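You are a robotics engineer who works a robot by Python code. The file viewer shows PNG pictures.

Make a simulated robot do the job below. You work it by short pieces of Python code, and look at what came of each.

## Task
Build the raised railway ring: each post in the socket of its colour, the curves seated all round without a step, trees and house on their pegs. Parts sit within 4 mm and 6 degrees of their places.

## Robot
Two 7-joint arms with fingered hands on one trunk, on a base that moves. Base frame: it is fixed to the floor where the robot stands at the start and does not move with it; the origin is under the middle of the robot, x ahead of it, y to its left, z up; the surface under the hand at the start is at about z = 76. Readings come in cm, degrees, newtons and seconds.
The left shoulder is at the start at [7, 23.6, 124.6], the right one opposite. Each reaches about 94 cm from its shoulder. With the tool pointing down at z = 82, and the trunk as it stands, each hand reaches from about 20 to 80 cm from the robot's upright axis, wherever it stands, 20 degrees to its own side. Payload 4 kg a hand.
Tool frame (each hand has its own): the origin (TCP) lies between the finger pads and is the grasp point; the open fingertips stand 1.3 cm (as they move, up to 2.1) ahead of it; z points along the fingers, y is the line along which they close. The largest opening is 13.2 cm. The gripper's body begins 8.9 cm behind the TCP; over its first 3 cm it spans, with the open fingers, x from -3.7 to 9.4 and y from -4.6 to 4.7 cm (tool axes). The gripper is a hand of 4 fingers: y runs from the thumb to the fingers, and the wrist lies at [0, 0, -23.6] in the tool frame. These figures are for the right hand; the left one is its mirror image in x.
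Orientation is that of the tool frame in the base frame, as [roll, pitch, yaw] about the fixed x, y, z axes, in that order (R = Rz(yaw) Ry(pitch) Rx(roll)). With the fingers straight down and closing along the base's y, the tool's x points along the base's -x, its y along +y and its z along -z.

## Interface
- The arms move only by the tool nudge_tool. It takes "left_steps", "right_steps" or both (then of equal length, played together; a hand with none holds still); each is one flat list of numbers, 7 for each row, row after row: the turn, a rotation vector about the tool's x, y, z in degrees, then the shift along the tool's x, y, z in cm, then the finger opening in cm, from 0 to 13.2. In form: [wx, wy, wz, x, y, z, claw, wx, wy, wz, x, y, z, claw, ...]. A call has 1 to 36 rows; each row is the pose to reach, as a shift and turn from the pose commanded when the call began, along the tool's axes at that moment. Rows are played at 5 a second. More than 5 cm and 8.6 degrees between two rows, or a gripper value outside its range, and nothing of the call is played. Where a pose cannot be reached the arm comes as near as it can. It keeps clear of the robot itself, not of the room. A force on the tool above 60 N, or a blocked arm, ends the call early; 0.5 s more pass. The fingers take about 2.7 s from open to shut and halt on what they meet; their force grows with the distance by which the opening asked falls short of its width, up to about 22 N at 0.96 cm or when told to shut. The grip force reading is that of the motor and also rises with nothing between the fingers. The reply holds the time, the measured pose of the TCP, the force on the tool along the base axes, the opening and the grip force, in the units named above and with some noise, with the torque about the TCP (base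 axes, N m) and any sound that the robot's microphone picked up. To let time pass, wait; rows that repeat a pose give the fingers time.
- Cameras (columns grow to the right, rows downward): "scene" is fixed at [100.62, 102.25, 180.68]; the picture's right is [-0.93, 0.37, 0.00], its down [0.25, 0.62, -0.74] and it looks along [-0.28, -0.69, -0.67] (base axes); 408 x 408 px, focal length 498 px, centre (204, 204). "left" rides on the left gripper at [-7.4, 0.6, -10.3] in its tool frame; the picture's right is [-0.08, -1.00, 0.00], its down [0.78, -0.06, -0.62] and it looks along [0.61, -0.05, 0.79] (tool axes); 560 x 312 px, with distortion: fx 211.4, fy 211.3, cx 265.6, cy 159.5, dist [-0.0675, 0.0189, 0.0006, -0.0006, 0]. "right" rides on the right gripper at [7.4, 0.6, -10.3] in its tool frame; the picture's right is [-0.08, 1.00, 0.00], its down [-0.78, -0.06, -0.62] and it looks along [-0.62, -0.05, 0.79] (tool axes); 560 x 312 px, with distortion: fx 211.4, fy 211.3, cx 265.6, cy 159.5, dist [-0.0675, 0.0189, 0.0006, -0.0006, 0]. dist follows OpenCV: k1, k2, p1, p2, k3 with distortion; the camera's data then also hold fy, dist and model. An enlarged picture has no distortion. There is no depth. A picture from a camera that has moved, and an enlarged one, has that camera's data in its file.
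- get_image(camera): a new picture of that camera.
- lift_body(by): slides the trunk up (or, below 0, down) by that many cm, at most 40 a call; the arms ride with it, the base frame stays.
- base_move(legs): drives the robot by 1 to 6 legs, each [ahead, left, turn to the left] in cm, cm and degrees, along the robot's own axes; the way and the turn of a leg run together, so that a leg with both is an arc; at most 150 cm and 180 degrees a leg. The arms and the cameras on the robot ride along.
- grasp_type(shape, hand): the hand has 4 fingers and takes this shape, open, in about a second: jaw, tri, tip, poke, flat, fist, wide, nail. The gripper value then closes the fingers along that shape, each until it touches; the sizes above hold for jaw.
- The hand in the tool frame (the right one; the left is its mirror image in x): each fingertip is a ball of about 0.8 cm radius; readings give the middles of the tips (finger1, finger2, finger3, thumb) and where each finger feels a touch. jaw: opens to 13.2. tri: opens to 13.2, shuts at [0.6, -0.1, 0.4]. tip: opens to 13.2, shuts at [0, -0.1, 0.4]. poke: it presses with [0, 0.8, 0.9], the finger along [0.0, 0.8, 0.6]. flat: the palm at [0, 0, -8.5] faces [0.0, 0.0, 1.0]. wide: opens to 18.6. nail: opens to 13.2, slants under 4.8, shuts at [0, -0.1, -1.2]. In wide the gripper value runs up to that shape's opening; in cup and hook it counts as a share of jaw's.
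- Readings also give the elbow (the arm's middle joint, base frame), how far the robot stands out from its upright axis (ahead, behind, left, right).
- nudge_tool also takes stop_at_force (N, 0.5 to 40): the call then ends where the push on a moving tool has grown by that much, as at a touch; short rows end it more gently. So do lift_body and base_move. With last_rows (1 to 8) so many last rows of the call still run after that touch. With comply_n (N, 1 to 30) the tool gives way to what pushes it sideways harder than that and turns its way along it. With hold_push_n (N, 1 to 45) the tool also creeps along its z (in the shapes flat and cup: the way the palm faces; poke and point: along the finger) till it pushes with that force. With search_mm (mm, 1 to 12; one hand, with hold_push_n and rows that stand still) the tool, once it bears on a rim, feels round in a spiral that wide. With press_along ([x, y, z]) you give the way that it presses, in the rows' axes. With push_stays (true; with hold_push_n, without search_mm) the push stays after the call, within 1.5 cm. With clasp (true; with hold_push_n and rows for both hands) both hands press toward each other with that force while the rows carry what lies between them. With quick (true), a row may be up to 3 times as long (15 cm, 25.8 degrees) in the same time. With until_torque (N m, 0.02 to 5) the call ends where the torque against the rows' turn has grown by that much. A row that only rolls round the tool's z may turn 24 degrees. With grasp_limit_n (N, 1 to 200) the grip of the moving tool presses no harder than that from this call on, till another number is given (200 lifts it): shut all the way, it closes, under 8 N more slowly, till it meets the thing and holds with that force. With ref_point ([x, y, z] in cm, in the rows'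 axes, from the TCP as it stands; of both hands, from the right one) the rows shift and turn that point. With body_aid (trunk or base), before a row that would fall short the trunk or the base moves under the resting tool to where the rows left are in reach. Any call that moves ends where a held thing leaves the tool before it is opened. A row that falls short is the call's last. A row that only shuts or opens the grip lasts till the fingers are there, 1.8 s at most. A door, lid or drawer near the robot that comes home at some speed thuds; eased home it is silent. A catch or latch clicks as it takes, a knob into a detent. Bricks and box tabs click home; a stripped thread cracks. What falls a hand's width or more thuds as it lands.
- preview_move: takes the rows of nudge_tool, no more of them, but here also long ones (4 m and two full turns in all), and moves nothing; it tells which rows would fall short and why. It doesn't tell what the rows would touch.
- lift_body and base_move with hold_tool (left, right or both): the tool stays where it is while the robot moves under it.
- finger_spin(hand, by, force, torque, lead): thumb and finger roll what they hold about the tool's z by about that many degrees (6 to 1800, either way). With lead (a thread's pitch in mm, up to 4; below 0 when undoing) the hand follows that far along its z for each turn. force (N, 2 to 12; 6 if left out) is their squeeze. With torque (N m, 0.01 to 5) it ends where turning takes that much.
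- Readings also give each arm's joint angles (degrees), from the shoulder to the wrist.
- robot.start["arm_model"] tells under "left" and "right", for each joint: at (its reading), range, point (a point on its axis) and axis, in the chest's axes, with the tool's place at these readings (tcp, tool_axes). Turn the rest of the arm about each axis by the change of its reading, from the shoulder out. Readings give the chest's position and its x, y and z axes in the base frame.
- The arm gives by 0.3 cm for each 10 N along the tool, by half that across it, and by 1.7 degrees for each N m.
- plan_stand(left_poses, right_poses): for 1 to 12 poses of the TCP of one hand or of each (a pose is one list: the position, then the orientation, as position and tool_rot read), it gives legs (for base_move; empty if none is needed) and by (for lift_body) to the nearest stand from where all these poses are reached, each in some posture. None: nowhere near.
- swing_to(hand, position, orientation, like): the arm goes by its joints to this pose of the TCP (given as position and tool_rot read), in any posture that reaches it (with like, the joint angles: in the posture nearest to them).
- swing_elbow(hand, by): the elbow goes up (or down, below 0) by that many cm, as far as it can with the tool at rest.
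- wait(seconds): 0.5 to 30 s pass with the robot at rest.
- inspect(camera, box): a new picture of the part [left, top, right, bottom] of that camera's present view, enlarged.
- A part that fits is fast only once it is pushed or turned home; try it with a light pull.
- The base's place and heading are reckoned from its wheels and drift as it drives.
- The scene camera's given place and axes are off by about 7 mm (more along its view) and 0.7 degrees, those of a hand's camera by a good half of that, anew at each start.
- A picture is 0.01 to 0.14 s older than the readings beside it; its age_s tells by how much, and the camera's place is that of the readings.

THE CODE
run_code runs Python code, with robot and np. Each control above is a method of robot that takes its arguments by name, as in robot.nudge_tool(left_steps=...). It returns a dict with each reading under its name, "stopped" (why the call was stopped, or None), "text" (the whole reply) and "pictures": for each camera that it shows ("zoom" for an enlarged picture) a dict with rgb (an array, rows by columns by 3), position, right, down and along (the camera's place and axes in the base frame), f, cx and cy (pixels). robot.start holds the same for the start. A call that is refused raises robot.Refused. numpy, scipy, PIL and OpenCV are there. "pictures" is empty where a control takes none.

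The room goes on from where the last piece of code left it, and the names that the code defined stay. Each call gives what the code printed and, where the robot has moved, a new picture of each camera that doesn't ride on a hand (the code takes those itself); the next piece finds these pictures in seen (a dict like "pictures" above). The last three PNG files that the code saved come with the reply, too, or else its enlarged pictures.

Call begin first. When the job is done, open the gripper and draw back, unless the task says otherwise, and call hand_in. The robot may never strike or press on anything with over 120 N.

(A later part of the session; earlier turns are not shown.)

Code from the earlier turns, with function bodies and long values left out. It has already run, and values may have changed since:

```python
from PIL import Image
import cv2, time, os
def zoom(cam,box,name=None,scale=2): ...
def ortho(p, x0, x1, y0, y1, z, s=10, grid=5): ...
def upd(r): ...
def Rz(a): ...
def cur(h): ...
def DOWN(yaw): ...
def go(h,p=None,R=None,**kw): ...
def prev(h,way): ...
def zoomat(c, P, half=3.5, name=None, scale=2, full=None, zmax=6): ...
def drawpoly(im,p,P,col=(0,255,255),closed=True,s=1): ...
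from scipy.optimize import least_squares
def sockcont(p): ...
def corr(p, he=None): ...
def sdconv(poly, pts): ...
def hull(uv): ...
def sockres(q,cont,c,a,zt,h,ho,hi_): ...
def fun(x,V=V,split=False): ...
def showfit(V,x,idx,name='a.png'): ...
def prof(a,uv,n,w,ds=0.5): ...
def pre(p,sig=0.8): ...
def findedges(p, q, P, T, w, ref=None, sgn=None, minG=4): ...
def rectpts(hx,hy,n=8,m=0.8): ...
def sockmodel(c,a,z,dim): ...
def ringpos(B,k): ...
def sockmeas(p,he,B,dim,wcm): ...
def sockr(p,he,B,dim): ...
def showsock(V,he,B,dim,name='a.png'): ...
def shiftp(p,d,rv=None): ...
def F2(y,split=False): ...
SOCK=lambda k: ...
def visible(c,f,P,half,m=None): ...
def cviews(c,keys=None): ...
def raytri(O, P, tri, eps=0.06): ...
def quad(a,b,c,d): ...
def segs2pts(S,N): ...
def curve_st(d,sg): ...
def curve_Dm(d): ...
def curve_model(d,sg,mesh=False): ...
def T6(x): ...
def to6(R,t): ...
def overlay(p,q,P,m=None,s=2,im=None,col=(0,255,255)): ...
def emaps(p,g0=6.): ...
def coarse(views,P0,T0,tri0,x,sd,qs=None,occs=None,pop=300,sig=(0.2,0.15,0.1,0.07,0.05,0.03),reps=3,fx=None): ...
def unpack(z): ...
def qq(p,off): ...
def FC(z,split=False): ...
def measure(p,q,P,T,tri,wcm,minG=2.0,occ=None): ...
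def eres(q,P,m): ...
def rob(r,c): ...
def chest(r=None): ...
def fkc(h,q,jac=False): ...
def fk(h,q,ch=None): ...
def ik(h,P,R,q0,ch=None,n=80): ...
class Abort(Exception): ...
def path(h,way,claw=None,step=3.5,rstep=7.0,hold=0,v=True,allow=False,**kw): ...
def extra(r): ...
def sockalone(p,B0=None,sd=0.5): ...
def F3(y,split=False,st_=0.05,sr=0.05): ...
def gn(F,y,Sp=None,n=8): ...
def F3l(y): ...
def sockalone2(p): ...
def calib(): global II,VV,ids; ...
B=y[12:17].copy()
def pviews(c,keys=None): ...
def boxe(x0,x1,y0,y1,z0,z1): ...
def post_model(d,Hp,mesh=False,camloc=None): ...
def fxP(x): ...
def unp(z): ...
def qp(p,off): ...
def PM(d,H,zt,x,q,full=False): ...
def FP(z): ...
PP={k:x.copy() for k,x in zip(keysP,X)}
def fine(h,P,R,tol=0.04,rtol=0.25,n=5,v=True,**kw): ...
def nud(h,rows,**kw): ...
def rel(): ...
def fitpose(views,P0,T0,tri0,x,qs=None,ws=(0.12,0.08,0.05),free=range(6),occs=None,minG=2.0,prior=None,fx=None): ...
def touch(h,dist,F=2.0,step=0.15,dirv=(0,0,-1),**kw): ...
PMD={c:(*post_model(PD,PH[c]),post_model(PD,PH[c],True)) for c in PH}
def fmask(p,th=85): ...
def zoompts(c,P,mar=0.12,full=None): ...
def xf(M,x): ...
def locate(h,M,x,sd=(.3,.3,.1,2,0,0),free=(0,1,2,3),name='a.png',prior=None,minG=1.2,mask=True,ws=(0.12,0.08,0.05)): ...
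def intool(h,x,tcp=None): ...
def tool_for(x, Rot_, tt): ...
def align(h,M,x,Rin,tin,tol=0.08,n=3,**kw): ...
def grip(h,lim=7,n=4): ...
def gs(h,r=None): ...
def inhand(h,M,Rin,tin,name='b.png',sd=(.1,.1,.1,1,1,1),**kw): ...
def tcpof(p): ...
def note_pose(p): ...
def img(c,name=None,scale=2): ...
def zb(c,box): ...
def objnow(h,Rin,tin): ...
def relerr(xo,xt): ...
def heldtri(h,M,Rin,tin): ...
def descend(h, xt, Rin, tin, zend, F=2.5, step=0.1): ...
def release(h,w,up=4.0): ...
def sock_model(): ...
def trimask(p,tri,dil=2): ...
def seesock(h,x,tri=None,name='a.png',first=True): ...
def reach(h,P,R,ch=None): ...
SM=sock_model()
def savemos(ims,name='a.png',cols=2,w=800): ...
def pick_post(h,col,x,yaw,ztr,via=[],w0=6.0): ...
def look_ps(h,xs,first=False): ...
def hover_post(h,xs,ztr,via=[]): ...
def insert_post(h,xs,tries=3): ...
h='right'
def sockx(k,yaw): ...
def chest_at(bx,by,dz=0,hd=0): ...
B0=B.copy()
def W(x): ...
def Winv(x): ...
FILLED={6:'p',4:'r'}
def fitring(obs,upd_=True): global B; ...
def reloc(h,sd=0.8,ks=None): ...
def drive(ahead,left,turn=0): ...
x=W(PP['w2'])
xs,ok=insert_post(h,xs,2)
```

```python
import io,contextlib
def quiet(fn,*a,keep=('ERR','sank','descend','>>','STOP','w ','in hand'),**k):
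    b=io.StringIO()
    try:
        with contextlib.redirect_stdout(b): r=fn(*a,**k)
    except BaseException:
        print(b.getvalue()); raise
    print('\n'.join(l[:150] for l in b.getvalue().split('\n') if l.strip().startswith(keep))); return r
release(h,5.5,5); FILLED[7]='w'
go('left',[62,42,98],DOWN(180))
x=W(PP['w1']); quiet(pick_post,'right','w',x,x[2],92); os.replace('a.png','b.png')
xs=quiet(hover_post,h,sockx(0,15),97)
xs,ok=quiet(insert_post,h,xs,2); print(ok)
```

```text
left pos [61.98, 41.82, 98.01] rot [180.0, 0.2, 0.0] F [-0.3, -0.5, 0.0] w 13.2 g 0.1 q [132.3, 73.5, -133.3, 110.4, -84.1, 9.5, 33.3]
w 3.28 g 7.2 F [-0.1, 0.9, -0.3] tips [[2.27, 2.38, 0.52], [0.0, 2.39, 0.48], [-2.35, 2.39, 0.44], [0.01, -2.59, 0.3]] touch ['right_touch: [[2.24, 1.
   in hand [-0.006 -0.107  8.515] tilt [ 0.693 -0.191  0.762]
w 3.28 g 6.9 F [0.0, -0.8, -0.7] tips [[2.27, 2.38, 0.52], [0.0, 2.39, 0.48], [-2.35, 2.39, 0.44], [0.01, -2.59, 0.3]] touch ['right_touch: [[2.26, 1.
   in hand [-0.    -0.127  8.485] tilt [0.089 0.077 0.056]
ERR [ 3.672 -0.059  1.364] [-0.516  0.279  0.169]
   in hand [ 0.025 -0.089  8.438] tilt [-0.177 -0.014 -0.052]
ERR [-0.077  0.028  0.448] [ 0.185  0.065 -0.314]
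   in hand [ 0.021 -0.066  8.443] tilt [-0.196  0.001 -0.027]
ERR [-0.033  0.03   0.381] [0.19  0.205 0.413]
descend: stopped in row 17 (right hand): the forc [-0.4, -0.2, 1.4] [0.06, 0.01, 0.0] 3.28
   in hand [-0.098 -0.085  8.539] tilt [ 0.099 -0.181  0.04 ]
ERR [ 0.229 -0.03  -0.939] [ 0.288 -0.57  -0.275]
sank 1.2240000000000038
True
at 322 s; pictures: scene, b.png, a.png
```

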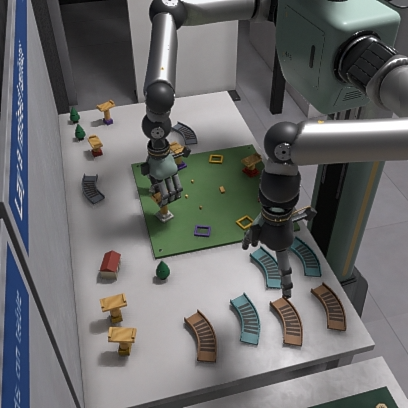

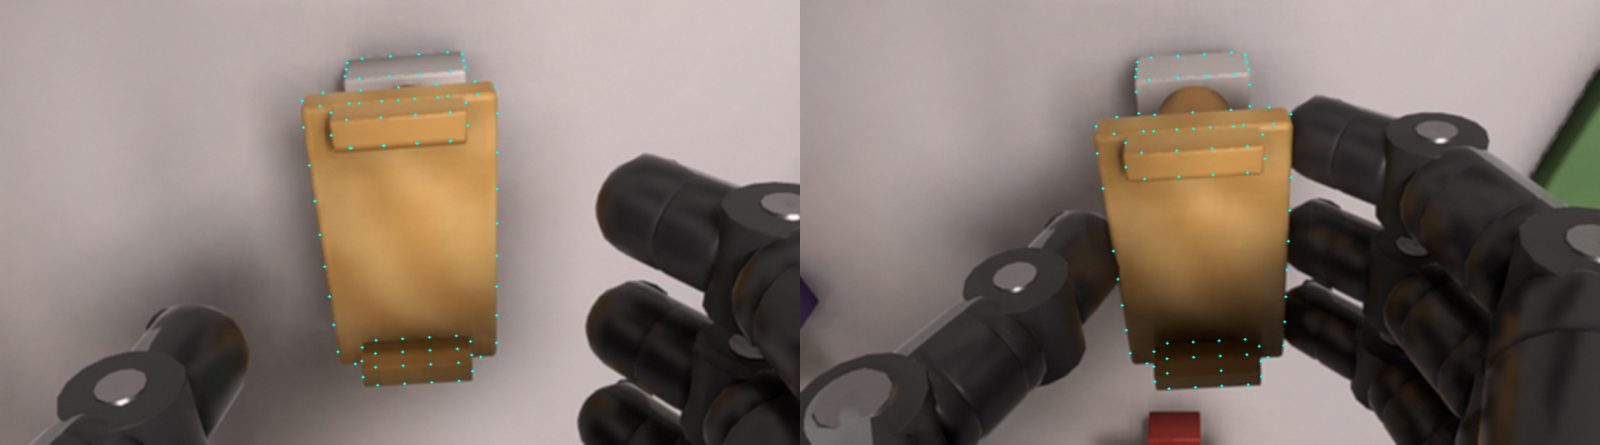

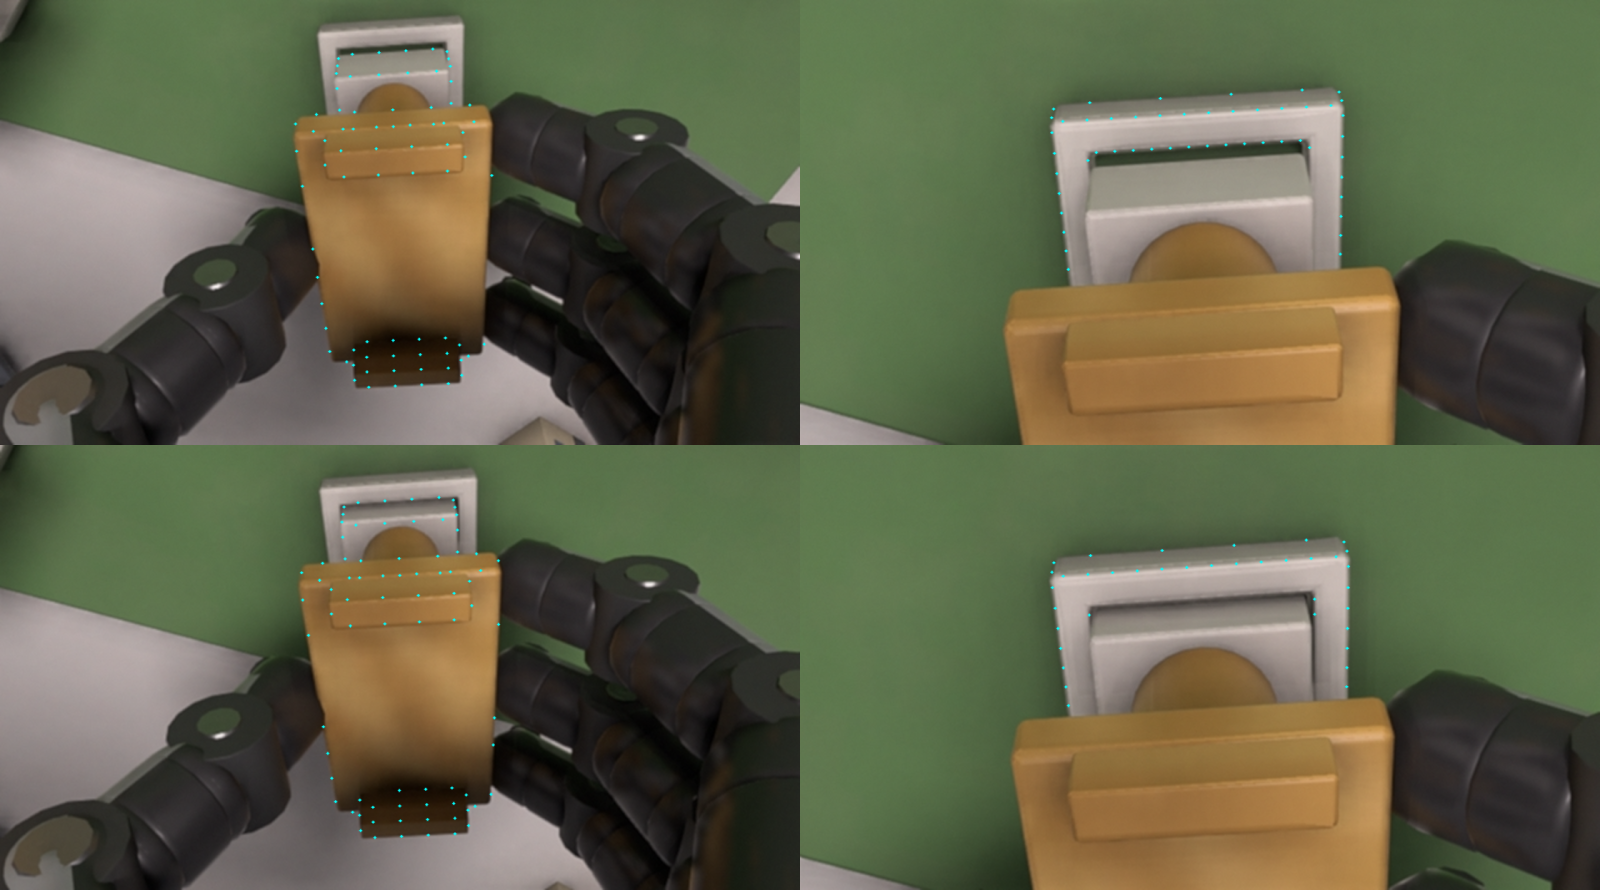

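```python
release(h,5.5,5); FILLED[0]='w'
x=W(PP['p2']); quiet(pick_post,'right','p',x,x[2],92); os.replace('a.png','b.png')
xs=quiet(hover_post,h,sockx(1,60),96.5,via=[([65,-35,96.5],DOWN(30))])
xs,ok=quiet(insert_post,h,xs,2); print(ok)
```

```text
w 3.08 g 7.4 F [-1.1, 1.0, 0.1] tips [[2.37, 2.4, 0.54], [-0.04, 2.31, 0.43], [-2.26, 2.31, 0.53], [0.03, -2.64, 0.41]] touch ['right_touch: [[2.27, 1
   in hand [-0.12  -0.086  7.383] tilt [0.204 0.088 1.298]
w 3.07 g 6.9 F [-0.8, -0.2, -0.3] tips [[2.37, 2.4, 0.54], [-0.05, 2.42, 0.5], [-2.26, 2.31, 0.53], [0.03, -2.64, 0.41]] touch ['right_touch: [[2.28, 
   in hand [-0.187 -0.184  7.359] tilt [ 0.745 -0.46  -0.013]
ERR [ 3.964 -0.279  1.438] [-0.787 -0.741 -0.384]
   in hand [-0.156 -0.166  7.352] tilt [-0.166  0.188 -0.048]
ERR [-0.182 -0.013  0.528] [0.176 0.588 0.452]
   in hand [-0.143 -0.208  7.343] tilt [0.325 0.069 0.04 ]
ERR [ 0.047 -0.     0.234] [-0.275 -0.129 -0.05 ]
descend: stopped in row 16 (right hand): the forc [0.9, -0.1, -0.2] [0.02, -0.01, -0.03] 3.2
   in hand [-0.136 -0.097  7.255] tilt [-0.866 -0.427  0.066]
ERR [-0.111  0.059 -0.748] [ 0.525 -0.531 -0.111]
sank 1.0690000000000026
True
at 350 s; pictures: scene, b.png, a.png
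```

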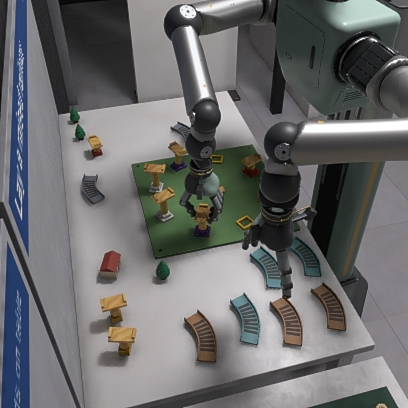

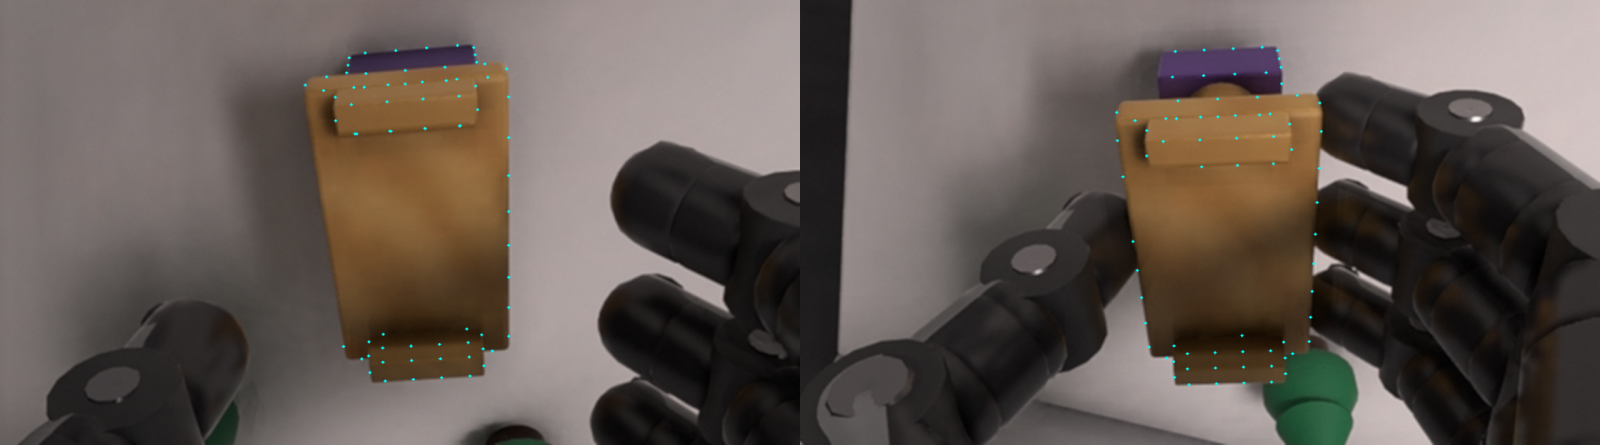

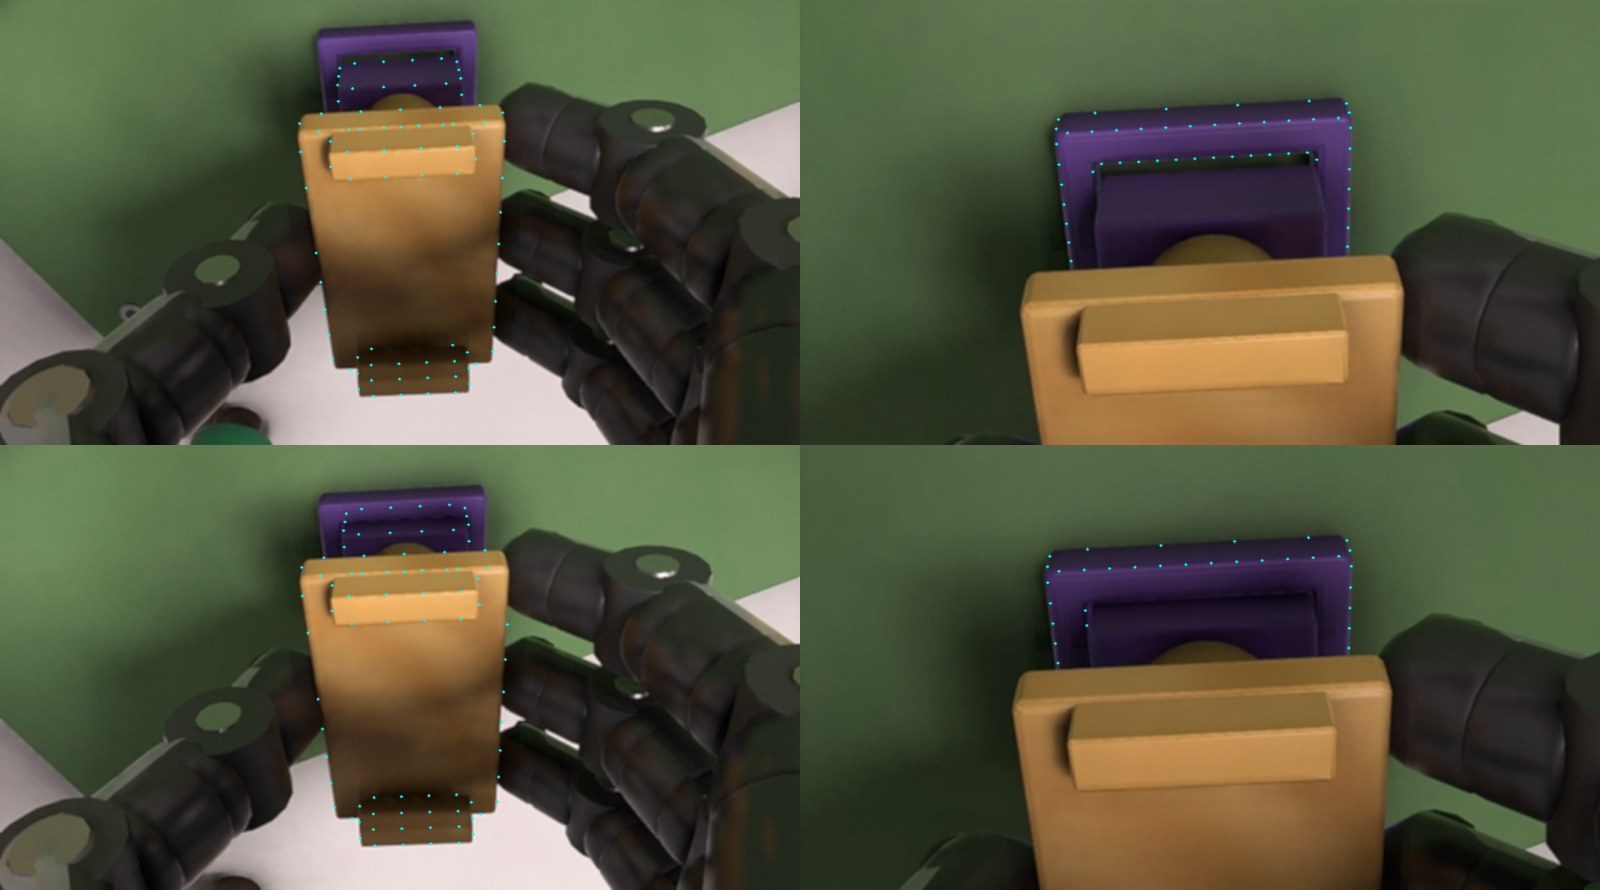

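```python
release(h,5.5,7); FILLED[1]='p'
path(h,[([64,-10,93],DOWN(30)),([73,-40,90],DOWN(0))],claw=13.2,hold=2)
f=img(h,'b.png'); Image.fromarray(ortho(corr(f),70,105,-75,-10,76,20,5)).save('c.png')
x,inf=locate(h,PMD['r'],[83.8,-41.5,76,90,0,0],sd=(.5,.5,.05,6,0,0)); PP['r2']=Winv(x[[0,1,3]])
```

```text
right pos [73.3, -39.86, 89.84] rot [-179.8, -0.2, -179.8] F [-0.2, -0.1, 0.7] w 13.14 g 0.0 q [106.7, 50.3, -123.3, 91.6, -69.4, 10.0, 39.8]
loc [ 83.893 -41.579  75.723  94.624   0.      0.   ] sc 0.70 0.115 81 0.84 sig [0.042 0.007 0.045 0.254]
at 358 s; pictures: scene, b.png, c.png, a.png
```

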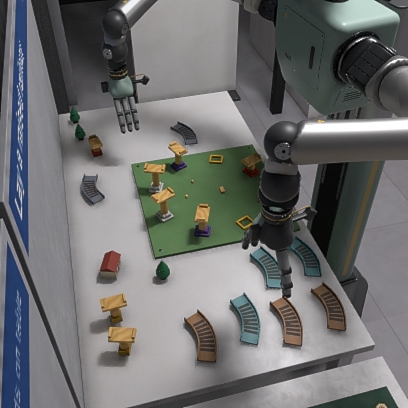

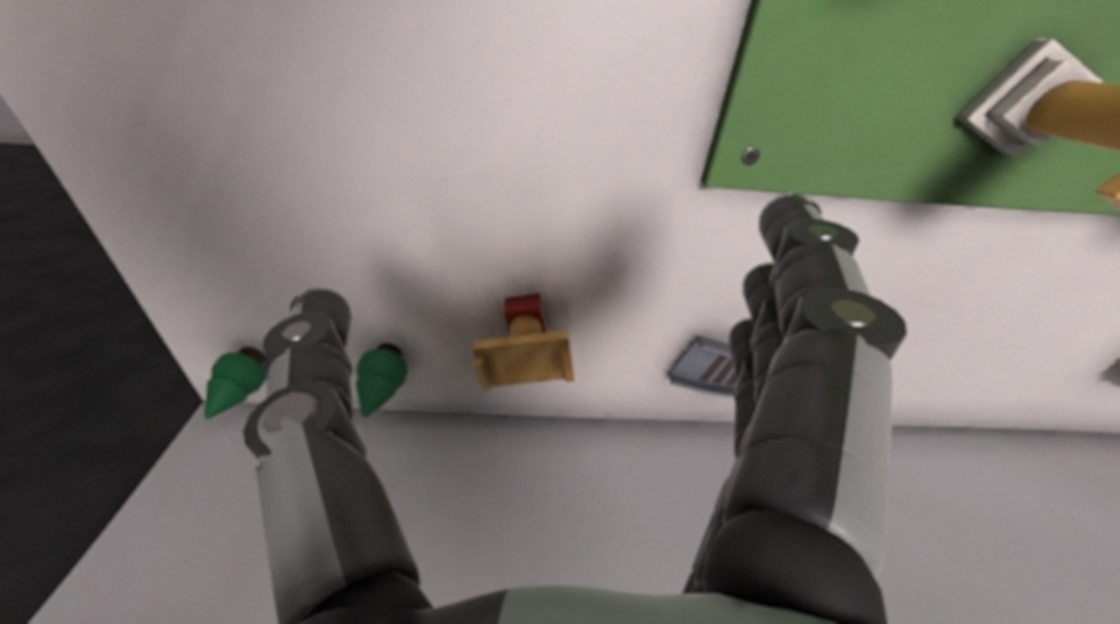

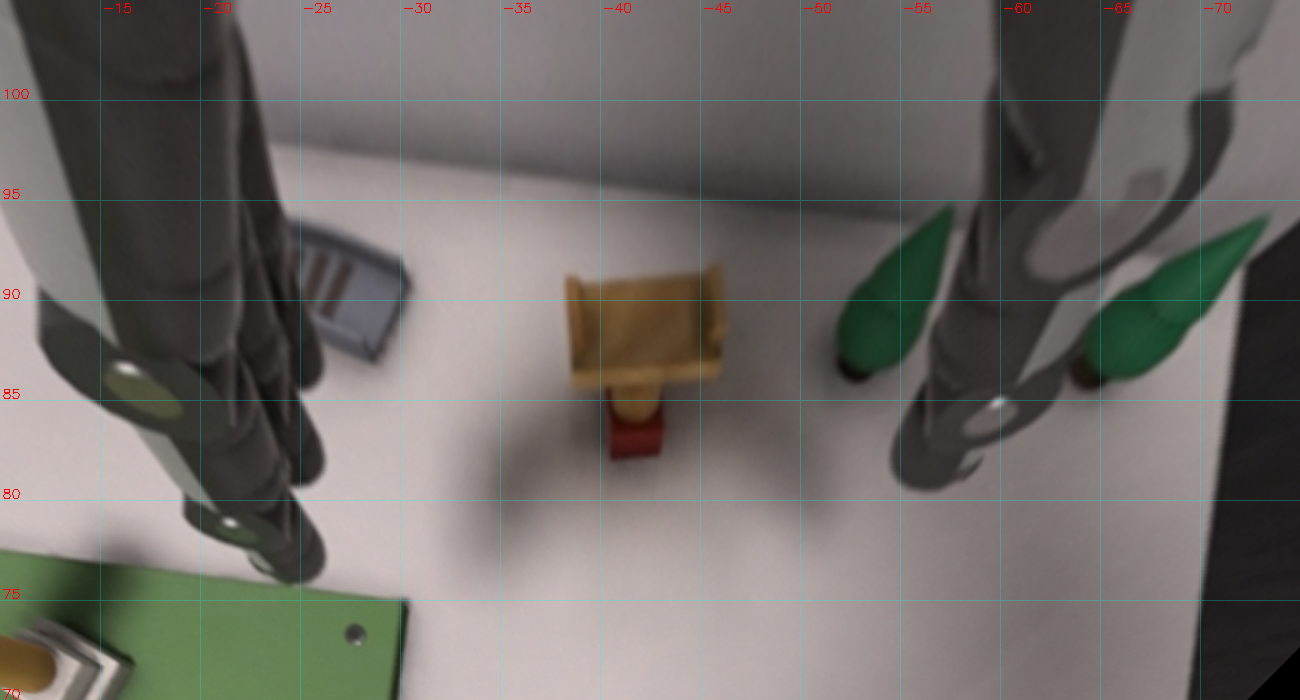

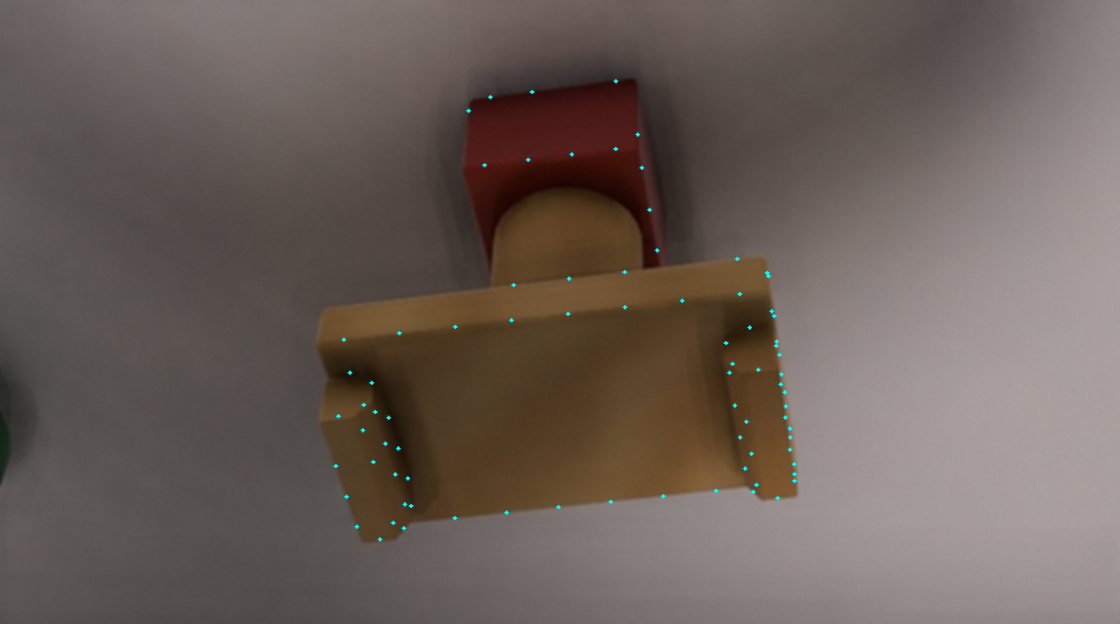

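```python
x=W(PP['r2']); quiet(pick_post,'right','r',x,x[2],90,via=[([78,-41,90],DOWN(94))])
p,R=cur(h); path(h,[(np.r_[p[:2],88],R),([70,-38,94],DOWN(110))])
prev(h,[([55,-15,94],DOWN(130)),([38.2,3.8,92],DOWN(150)),([38.2,3.8,85],DOWN(150)),([41.3,2,82.5],DOWN(150))])
```

```text
w 3.26 g 7.2 F [-0.6, 0.0, 0.2] tips [[2.31, 2.25, 0.58], [0.0, 2.39, 0.51], [-2.32, 2.32, 0.48], [0.02, -2.62, 0.28]] touch ['right_touch: [[2.31, 1.
   in hand [-0.027 -0.096  5.445] tilt [ 0.447 -0.155 -0.798]
w 3.25 g 7.6 F [1.1, 0.5, 0.2] tips [[2.31, 2.25, 0.58], [0.0, 2.39, 0.51], [-2.32, 2.32, 0.48], [0.02, -2.62, 0.28]] touch ['right_touch: [[2.32, 1.6
right pos [70.06, -38.14, 93.85] rot [-180.0, -0.1, -70.0] F [-0.1, -0.2, -0.7] w 3.25 g 6.8 q [112.4, 53.9, -122.2, 102.2, -73.6, 9.7, -64.1]
every row is in reach
right fingertips at the last pose, as now bent (base frame): [[42.0, -1.1, 82.3], [39.9, 0.0, 82.4], [37.9, 1.2, 82.4], [42.4, 4.3, 82.7]]
at 371 s; pictures: scene, a.png
```

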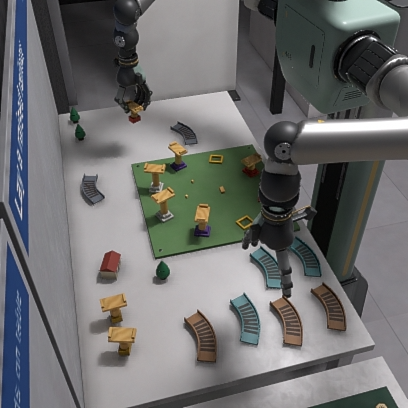

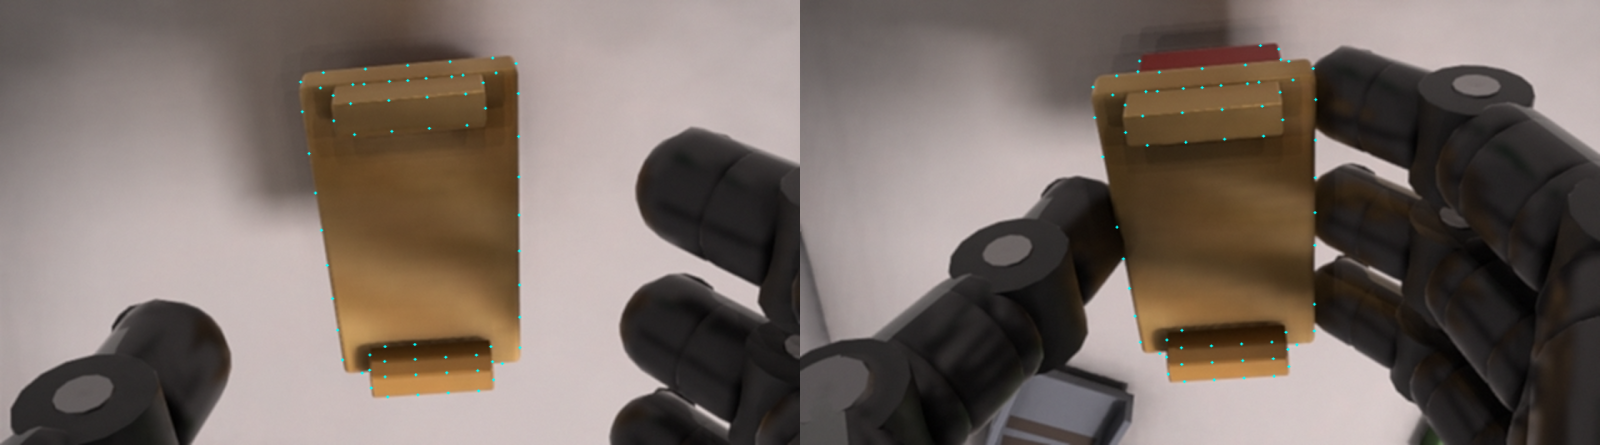

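```python
xs=quiet(hover_post,h,sockx(3,150),92,via=[([55,-15,94],DOWN(130))])
xs,ok=quiet(insert_post,h,xs,2); print(ok)
```

```text
in hand [ 0.034 -0.103  5.434] tilt [-0.187  0.399 -0.064]
ERR [ 4.004 -0.267  1.822] [-0.198  0.051 -0.03 ]
   in hand [ 0.029 -0.103  5.433] tilt [-0.01  -0.004  0.059]
ERR [-0.01   0.033  0.441] [-0.109  0.047  0.033]
descend: stopped in row 18 (right hand): the forc [-0.9, 0.4, -0.1] [-0.02, 0.04, -0.02] 3.25
   in hand [ 0.178 -0.024  5.297] tilt [-0.709  0.652 -0.256]
ERR [ 0.178  0.085 -0.829] [1.082 0.681 0.322]
sank 1.4040000000000106
True
at 381 s; pictures: scene, a.png
```

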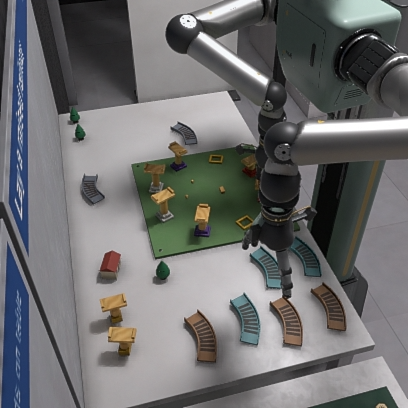

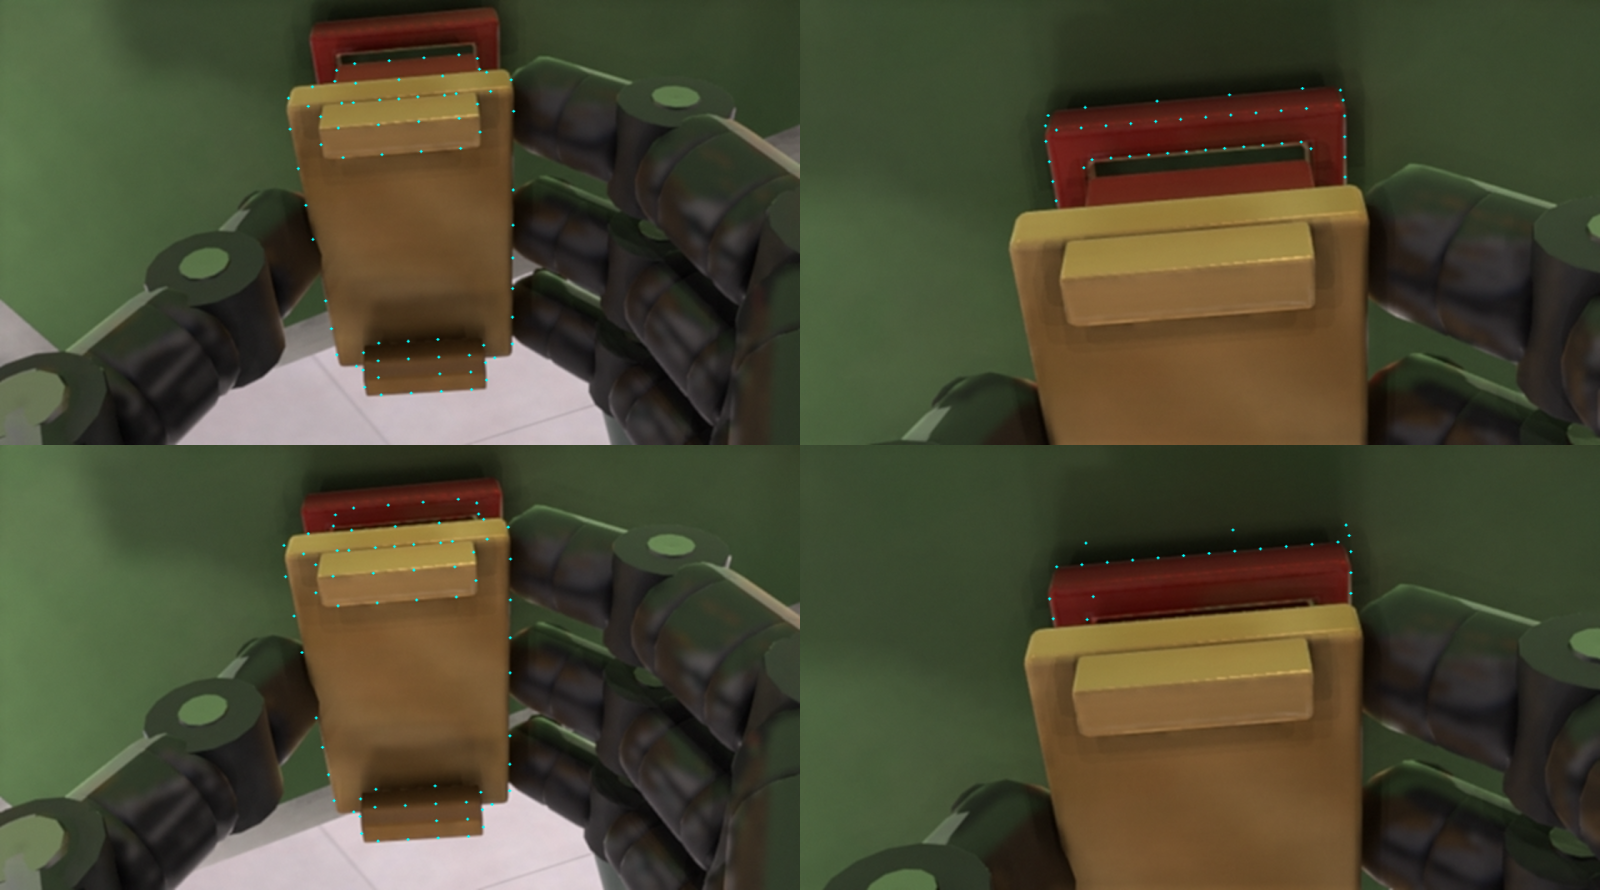

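```python
release(h,5.5,8); FILLED[3]='r'
path(h,[([52,-12,94],DOWN(100)),([56,-42,94],DOWN(0))],claw=13.2)
h='left'; go(h,[80,27,92],DOWN(180),hold=2)
f=img(h,'b.png'); Image.fromarray(ortho(corr(f),72,110,-5,55,76,20,5)).save('c.png')
zoom('scene',[130,130,290,260],'a.png',2);
```

```text
right pos [56.08, -42.02, 93.6] rot [179.7, 0.1, -179.9] F [-0.6, -0.3, 0.1] w 13.22 g 0.0 q [112.0, 78.6, -117.0, 127.2, -82.7, 0.1, 47.4]
left pos [80.24, 26.84, 91.76] rot [-179.9, 0.2, 0.0] F [0.1, -0.1, -0.3] w 13.2 g 0.0 q [105.8, 34.1, -126.1, 76.7, -66.4, 18.8, 42.5]
at 394 s; pictures: scene, b.png, c.png, a.png
```

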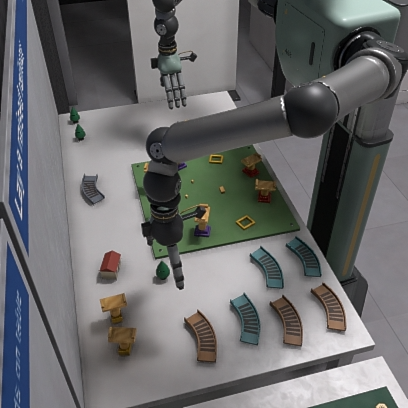

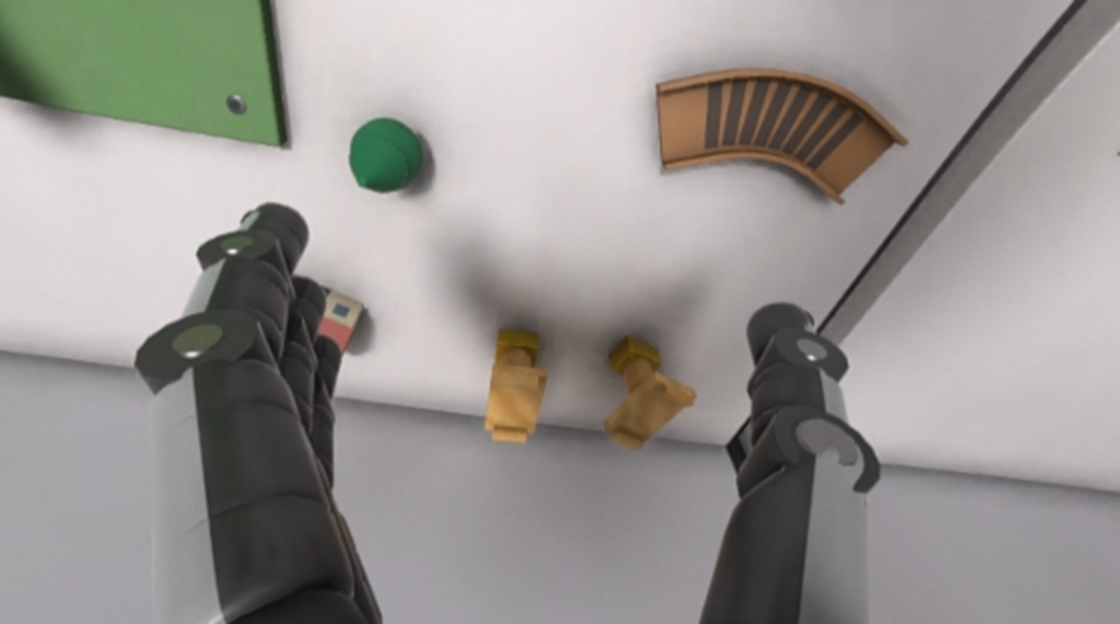

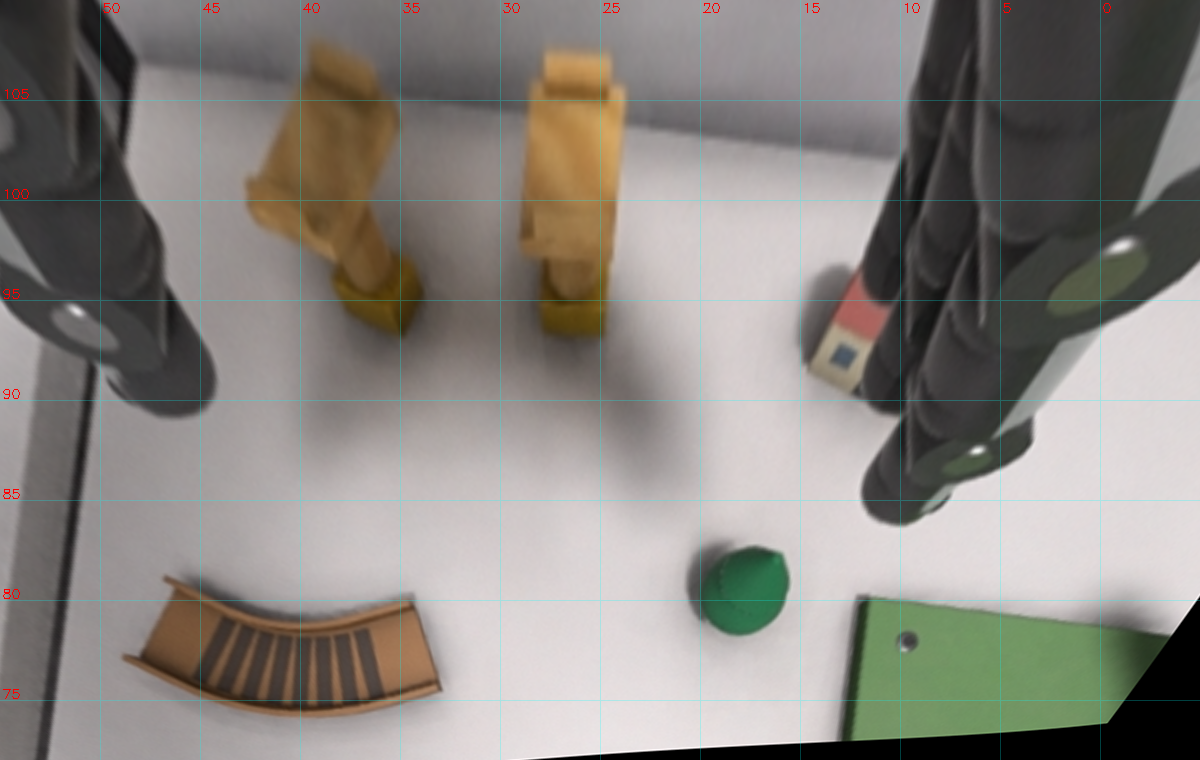

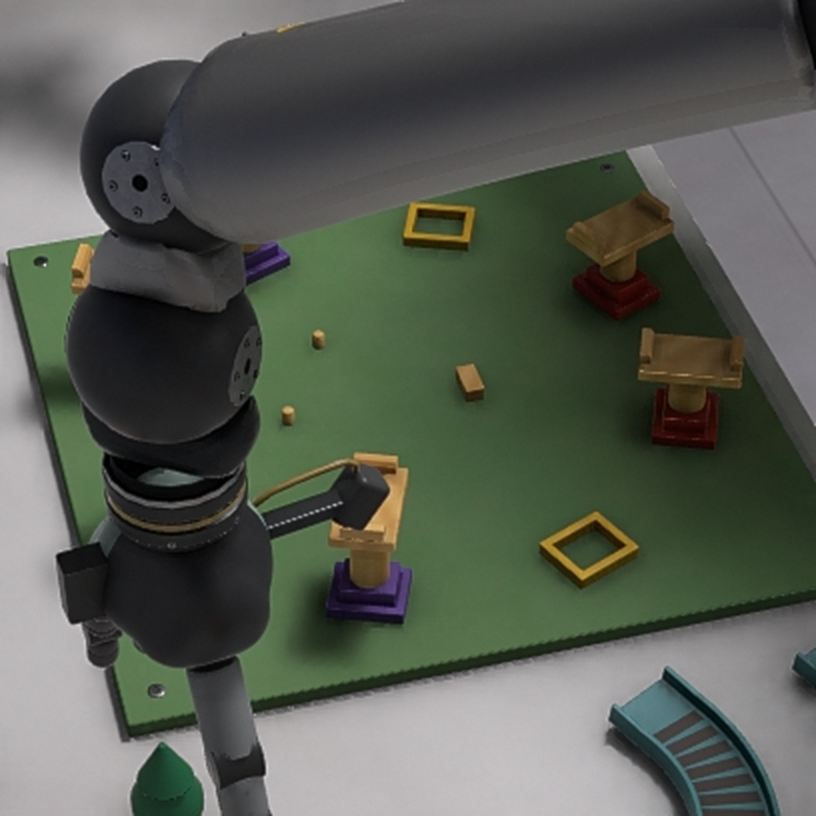

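```python
x,inf=locate(h,PMD['y'],[94.5,26.3,76,-4,0,0],sd=(.4,.4,.1,4,0,0),name=None); PP['y1']=Winv(x[[0,1,3]]); im=inf['im']
x,inf=locate(h,PMD['y'],[95.3,36.1,76,-25,0,0],sd=(.4,.4,.1,4,0,0),name=None); PP['y2']=Winv(x[[0,1,3]]); savemos([im,inf['im']])
for stn in [(26,3),(28,3)]:
    for nm,P,yw in [('y1',[94.5,26.3,82.5],176),('y2',[95.3,36.1,82.5],155),('k2',[51.5,10,83.5],105),('k5',[47.6,-21.2,83.5],60),('k5',[47.6,-21.2,83.5],240)]: print(stn,nm,reach('left',P,DOWN(yw),chest_at(*stn)))
```

```text
loc [94.801 26.297 75.786 -4.036  0.     0.   ] sc 0.76 0.118 105 0.88 sig [0.048 0.005 0.042 0.141]
loc [ 95.129  35.856  75.803 -24.534   0.      0.   ] sc 0.59 0.181 106 0.85 sig [0.044 0.02  0.039 0.211]
(26, 3) y1 (array([  86.,   12., -113.,   34.,  -73.,   17.,   22.]), np.float64(0.0))
(26, 3) y2 (array([  86.,   14., -128.,   26.,  -67.,   33.,   -5.]), np.float64(0.0))
(26, 3) k2 (array([  96.,   10., -119.,  138.,  -66.,  -16.,   48.]), np.float64(0.0))
(26, 3) k5 (array([  80.,  -22., -102.,   85.,  -83.,   -8.,   -1.]), np.float64(12.49))
(26, 3) k5 (array([  75.,  -22., -100.,   83.,  -83.,  -12.,  171.]), np.float64(9.74))
(28, 3) y1 (array([  87.,   18., -111.,   48.,  -72.,   12.,   28.]), np.float64(0.0))
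(28, 3) y2 (array([  86.,   23., -111.,   38.,  -73.,   15.,   -7.]), np.float64(0.0))
(28, 3) k2 (array([  96.,    8., -120.,  140.,  -66.,  -18.,   53.]), np.float64(0.0))
(28, 3) k5 (array([  78.,  -22., -102.,   86.,  -83.,   -9.,    2.]), np.float64(13.29))
(28, 3) k5 (array([  74.,  -22., -100.,   85.,  -83.,  -14.,  171.]), np.float64(9.98))
at 394 s; pictures: a.png
```

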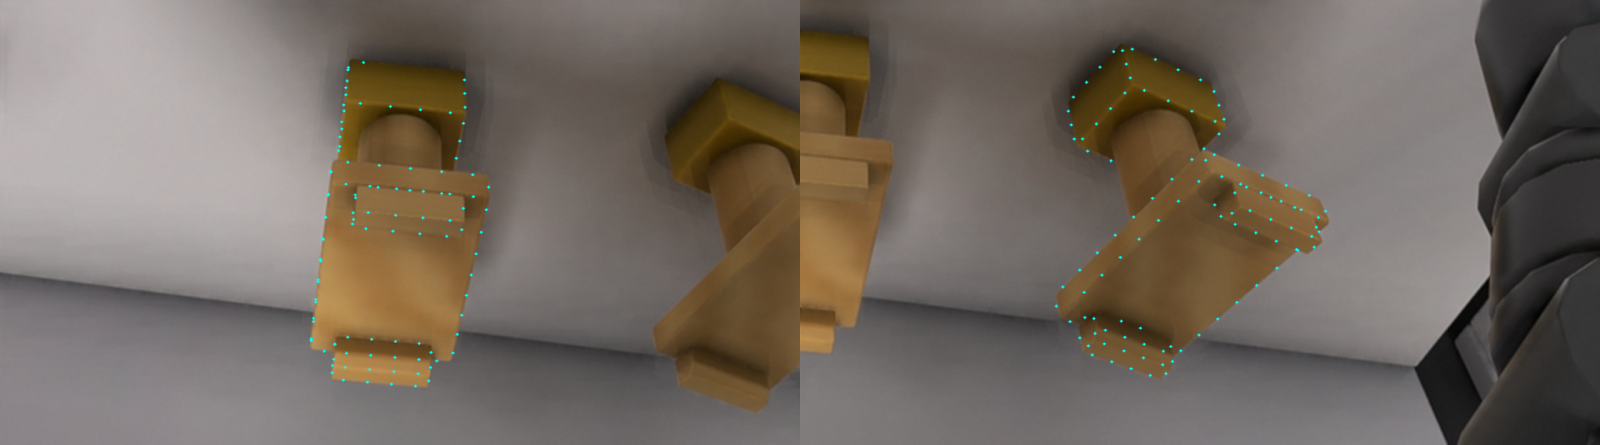

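```python
go(h,[72,24,93],DOWN(176),claw=5.6,v=False)
drive(9.5,4)
x=W(PP['y1']); go(h,[88,x[1],90],DOWN(176),hold=2)
x,inf=locate(h,PMD['y'],[x[0],x[1],76,x[2]+180,0,0],sd=(.5,.5,.1,2,0,0),name=None)
quiet(pick_post,'left','y',x,x[3],88,w0=5.6)
```

```text
None [27.67, 0.62, -0.0] [28.14, 0.56, 126.63]
left pos [87.96, 26.01, 89.87] rot [-179.8, 0.0, -4.1] F [0.7, -0.2, -1.0] w 5.58 g 0.0 q [103.6, 32.1, -124.6, 82.4, -64.3, 14.5, 46.3]
loc [ 94.587  26.225  75.878 175.77    0.      0.   ] sc 0.73 0.11 82 0.9 sig [0.03  0.007 0.038 0.193]
w 3.3 g 7.3 F [-0.2, -0.6, -0.3] tips [[-2.25, 2.35, 0.55], [0.01, 2.39, 0.48], [2.24, 2.43, 0.6], [-0.02, -2.54, 0.3]] touch ['left_touch: [[-2.3, 1.
   in hand [ 0.087 -0.197  6.434] tilt [ 1.418  0.157 -0.107]
w 3.3 g 7.2 F [0.0, -0.3, -0.8] tips [[-2.25, 2.35, 0.55], [0.01, 2.39, 0.48], [2.24, 2.43, 0.6], [-0.02, -2.54, 0.3]] touch ['left_touch: [[-2.29, 1.
at 407 s; pictures: scene, a.png
```

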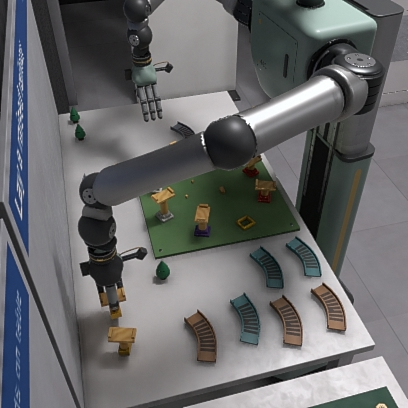

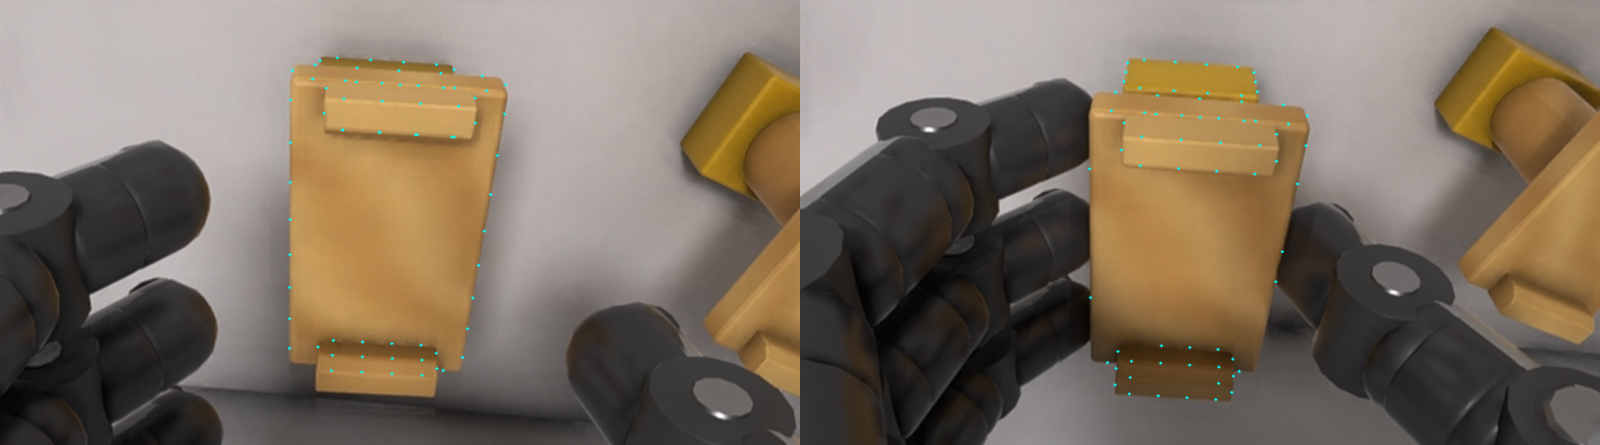

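```python
p,R=cur(h); path(h,[(np.r_[p[:2],88],R),([86,27,94],R),([66,24,94],DOWN(140))])
r=prev(h,[([52.4,6.5,94],DOWN(105)),([52.4,6.5,86],DOWN(105)),([51.5,10,83.5],DOWN(105))])
if 'every row is in reach' in r['text']:
    xs=quiet(hover_post,h,sockx(2,105),94,keep=('ERR','sock'))
    xs,ok=quiet(insert_post,h,xs,2); print(ok)
```

```text
left pos [65.85, 24.04, 93.45] rot [-179.9, -0.2, -39.8] F [0.2, -0.1, 0.8] w 3.3 g 6.4 q [112.6, 51.6, -121.9, 134.7, -70.3, 0.0, 39.5]
left hand would fall short: row 1, 2, 3 (row 1: joint 4, 5 at its end (1 is at the shoulder); short by 0.7 cm and 1.0 degrees; another posture of the arm reaches the last pose; with body_aid the robot looks for a place from which the rows are in reach)
left fingertips at the last pose, as now bent (base frame): [[48.6, 11.7, 83.5], [49.2, 9.5, 83.5], [49.8, 7.3, 83.5], [53.9, 10.8, 83.7]]
at 410 s; pictures: scene
```

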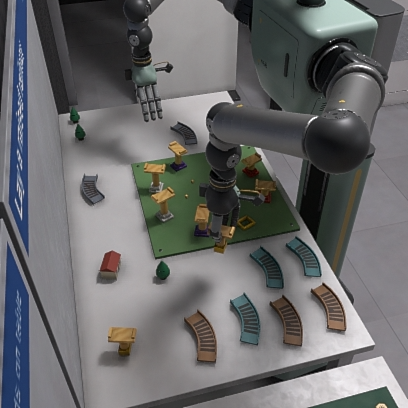

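```python
drive(-10,0)
xs=quiet(hover_post,h,sockx(2,105),94,keep=('ERR','sock'))
xs,ok=quiet(insert_post,h,xs,2); print(ok)
```

```text
None [17.74, 0.79, -0.2] [17.9, 0.47, 126.85]
sock [ 51.609   9.726  77.965 105.239] sc 0.96 0.109 98 0.99 d [ 0.115 -0.219  0.047 -0.093]
ERR [-3.345  0.045  1.404] [ 0.065 -0.241  0.182]
   in hand [ 0.044 -0.207  6.38 ] tilt [-0.019 -0.123  0.03 ]
ERR [0.11  0.029 0.434] [ 0.035 -0.353  0.225]
   in hand [ 0.053 -0.207  6.393] tilt [ 0.014 -0.068  0.027]
ERR [-0.021  0.02   0.421] [ 0.     0.124 -0.078]
descend: stopped in row 8 (left hand): the force  [-0.3, -0.2, -0.4] [0.0, 0.01, 0.01] 3.29
   in hand [ 0.059 -0.197  6.378] tilt [-0.148  0.214 -0.038]
ERR [-0.195 -0.011 -0.007] [ 0.115  0.413 -0.186]
sank 0.44000000000001194
   in hand [ 0.049 -0.212  6.38 ] tilt [ 0.163 -0.119 -0.008]
ERR [-0.008  0.111  0.248] [-0.262 -0.259 -0.011]
   in hand [ 0.051 -0.21   6.386] tilt [-0.015 -0.044  0.008]
ERR [0.17  0.026 0.574] [0.058 0.128 0.477]
   in hand [ 0.044 -0.206  6.374] tilt [-0.066  0.063  0.022]
ERR [-0.129  0.017  0.371] [ 0.183  0.185 -0.072]
   in hand [ 0.044 -0.204  6.381] tilt [-0.    -0.06  -0.013]
ERR [-0.006  0.003  0.302] [-0.11  -0.424  0.163]
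descend: stopped in row 8 (left hand): the force  [0.7, -0.3, 0.0] [0.02, 0.01, -0.05] 3.3
   in hand [-0.043 -0.105  6.363] tilt [-1.693 -0.943  0.458]
ERR [0.2   0.145 0.028] [ 1.991 -1.196 -0.734]
sank 0.291000000000011
False
at 424 s; pictures: scene, a.png
```

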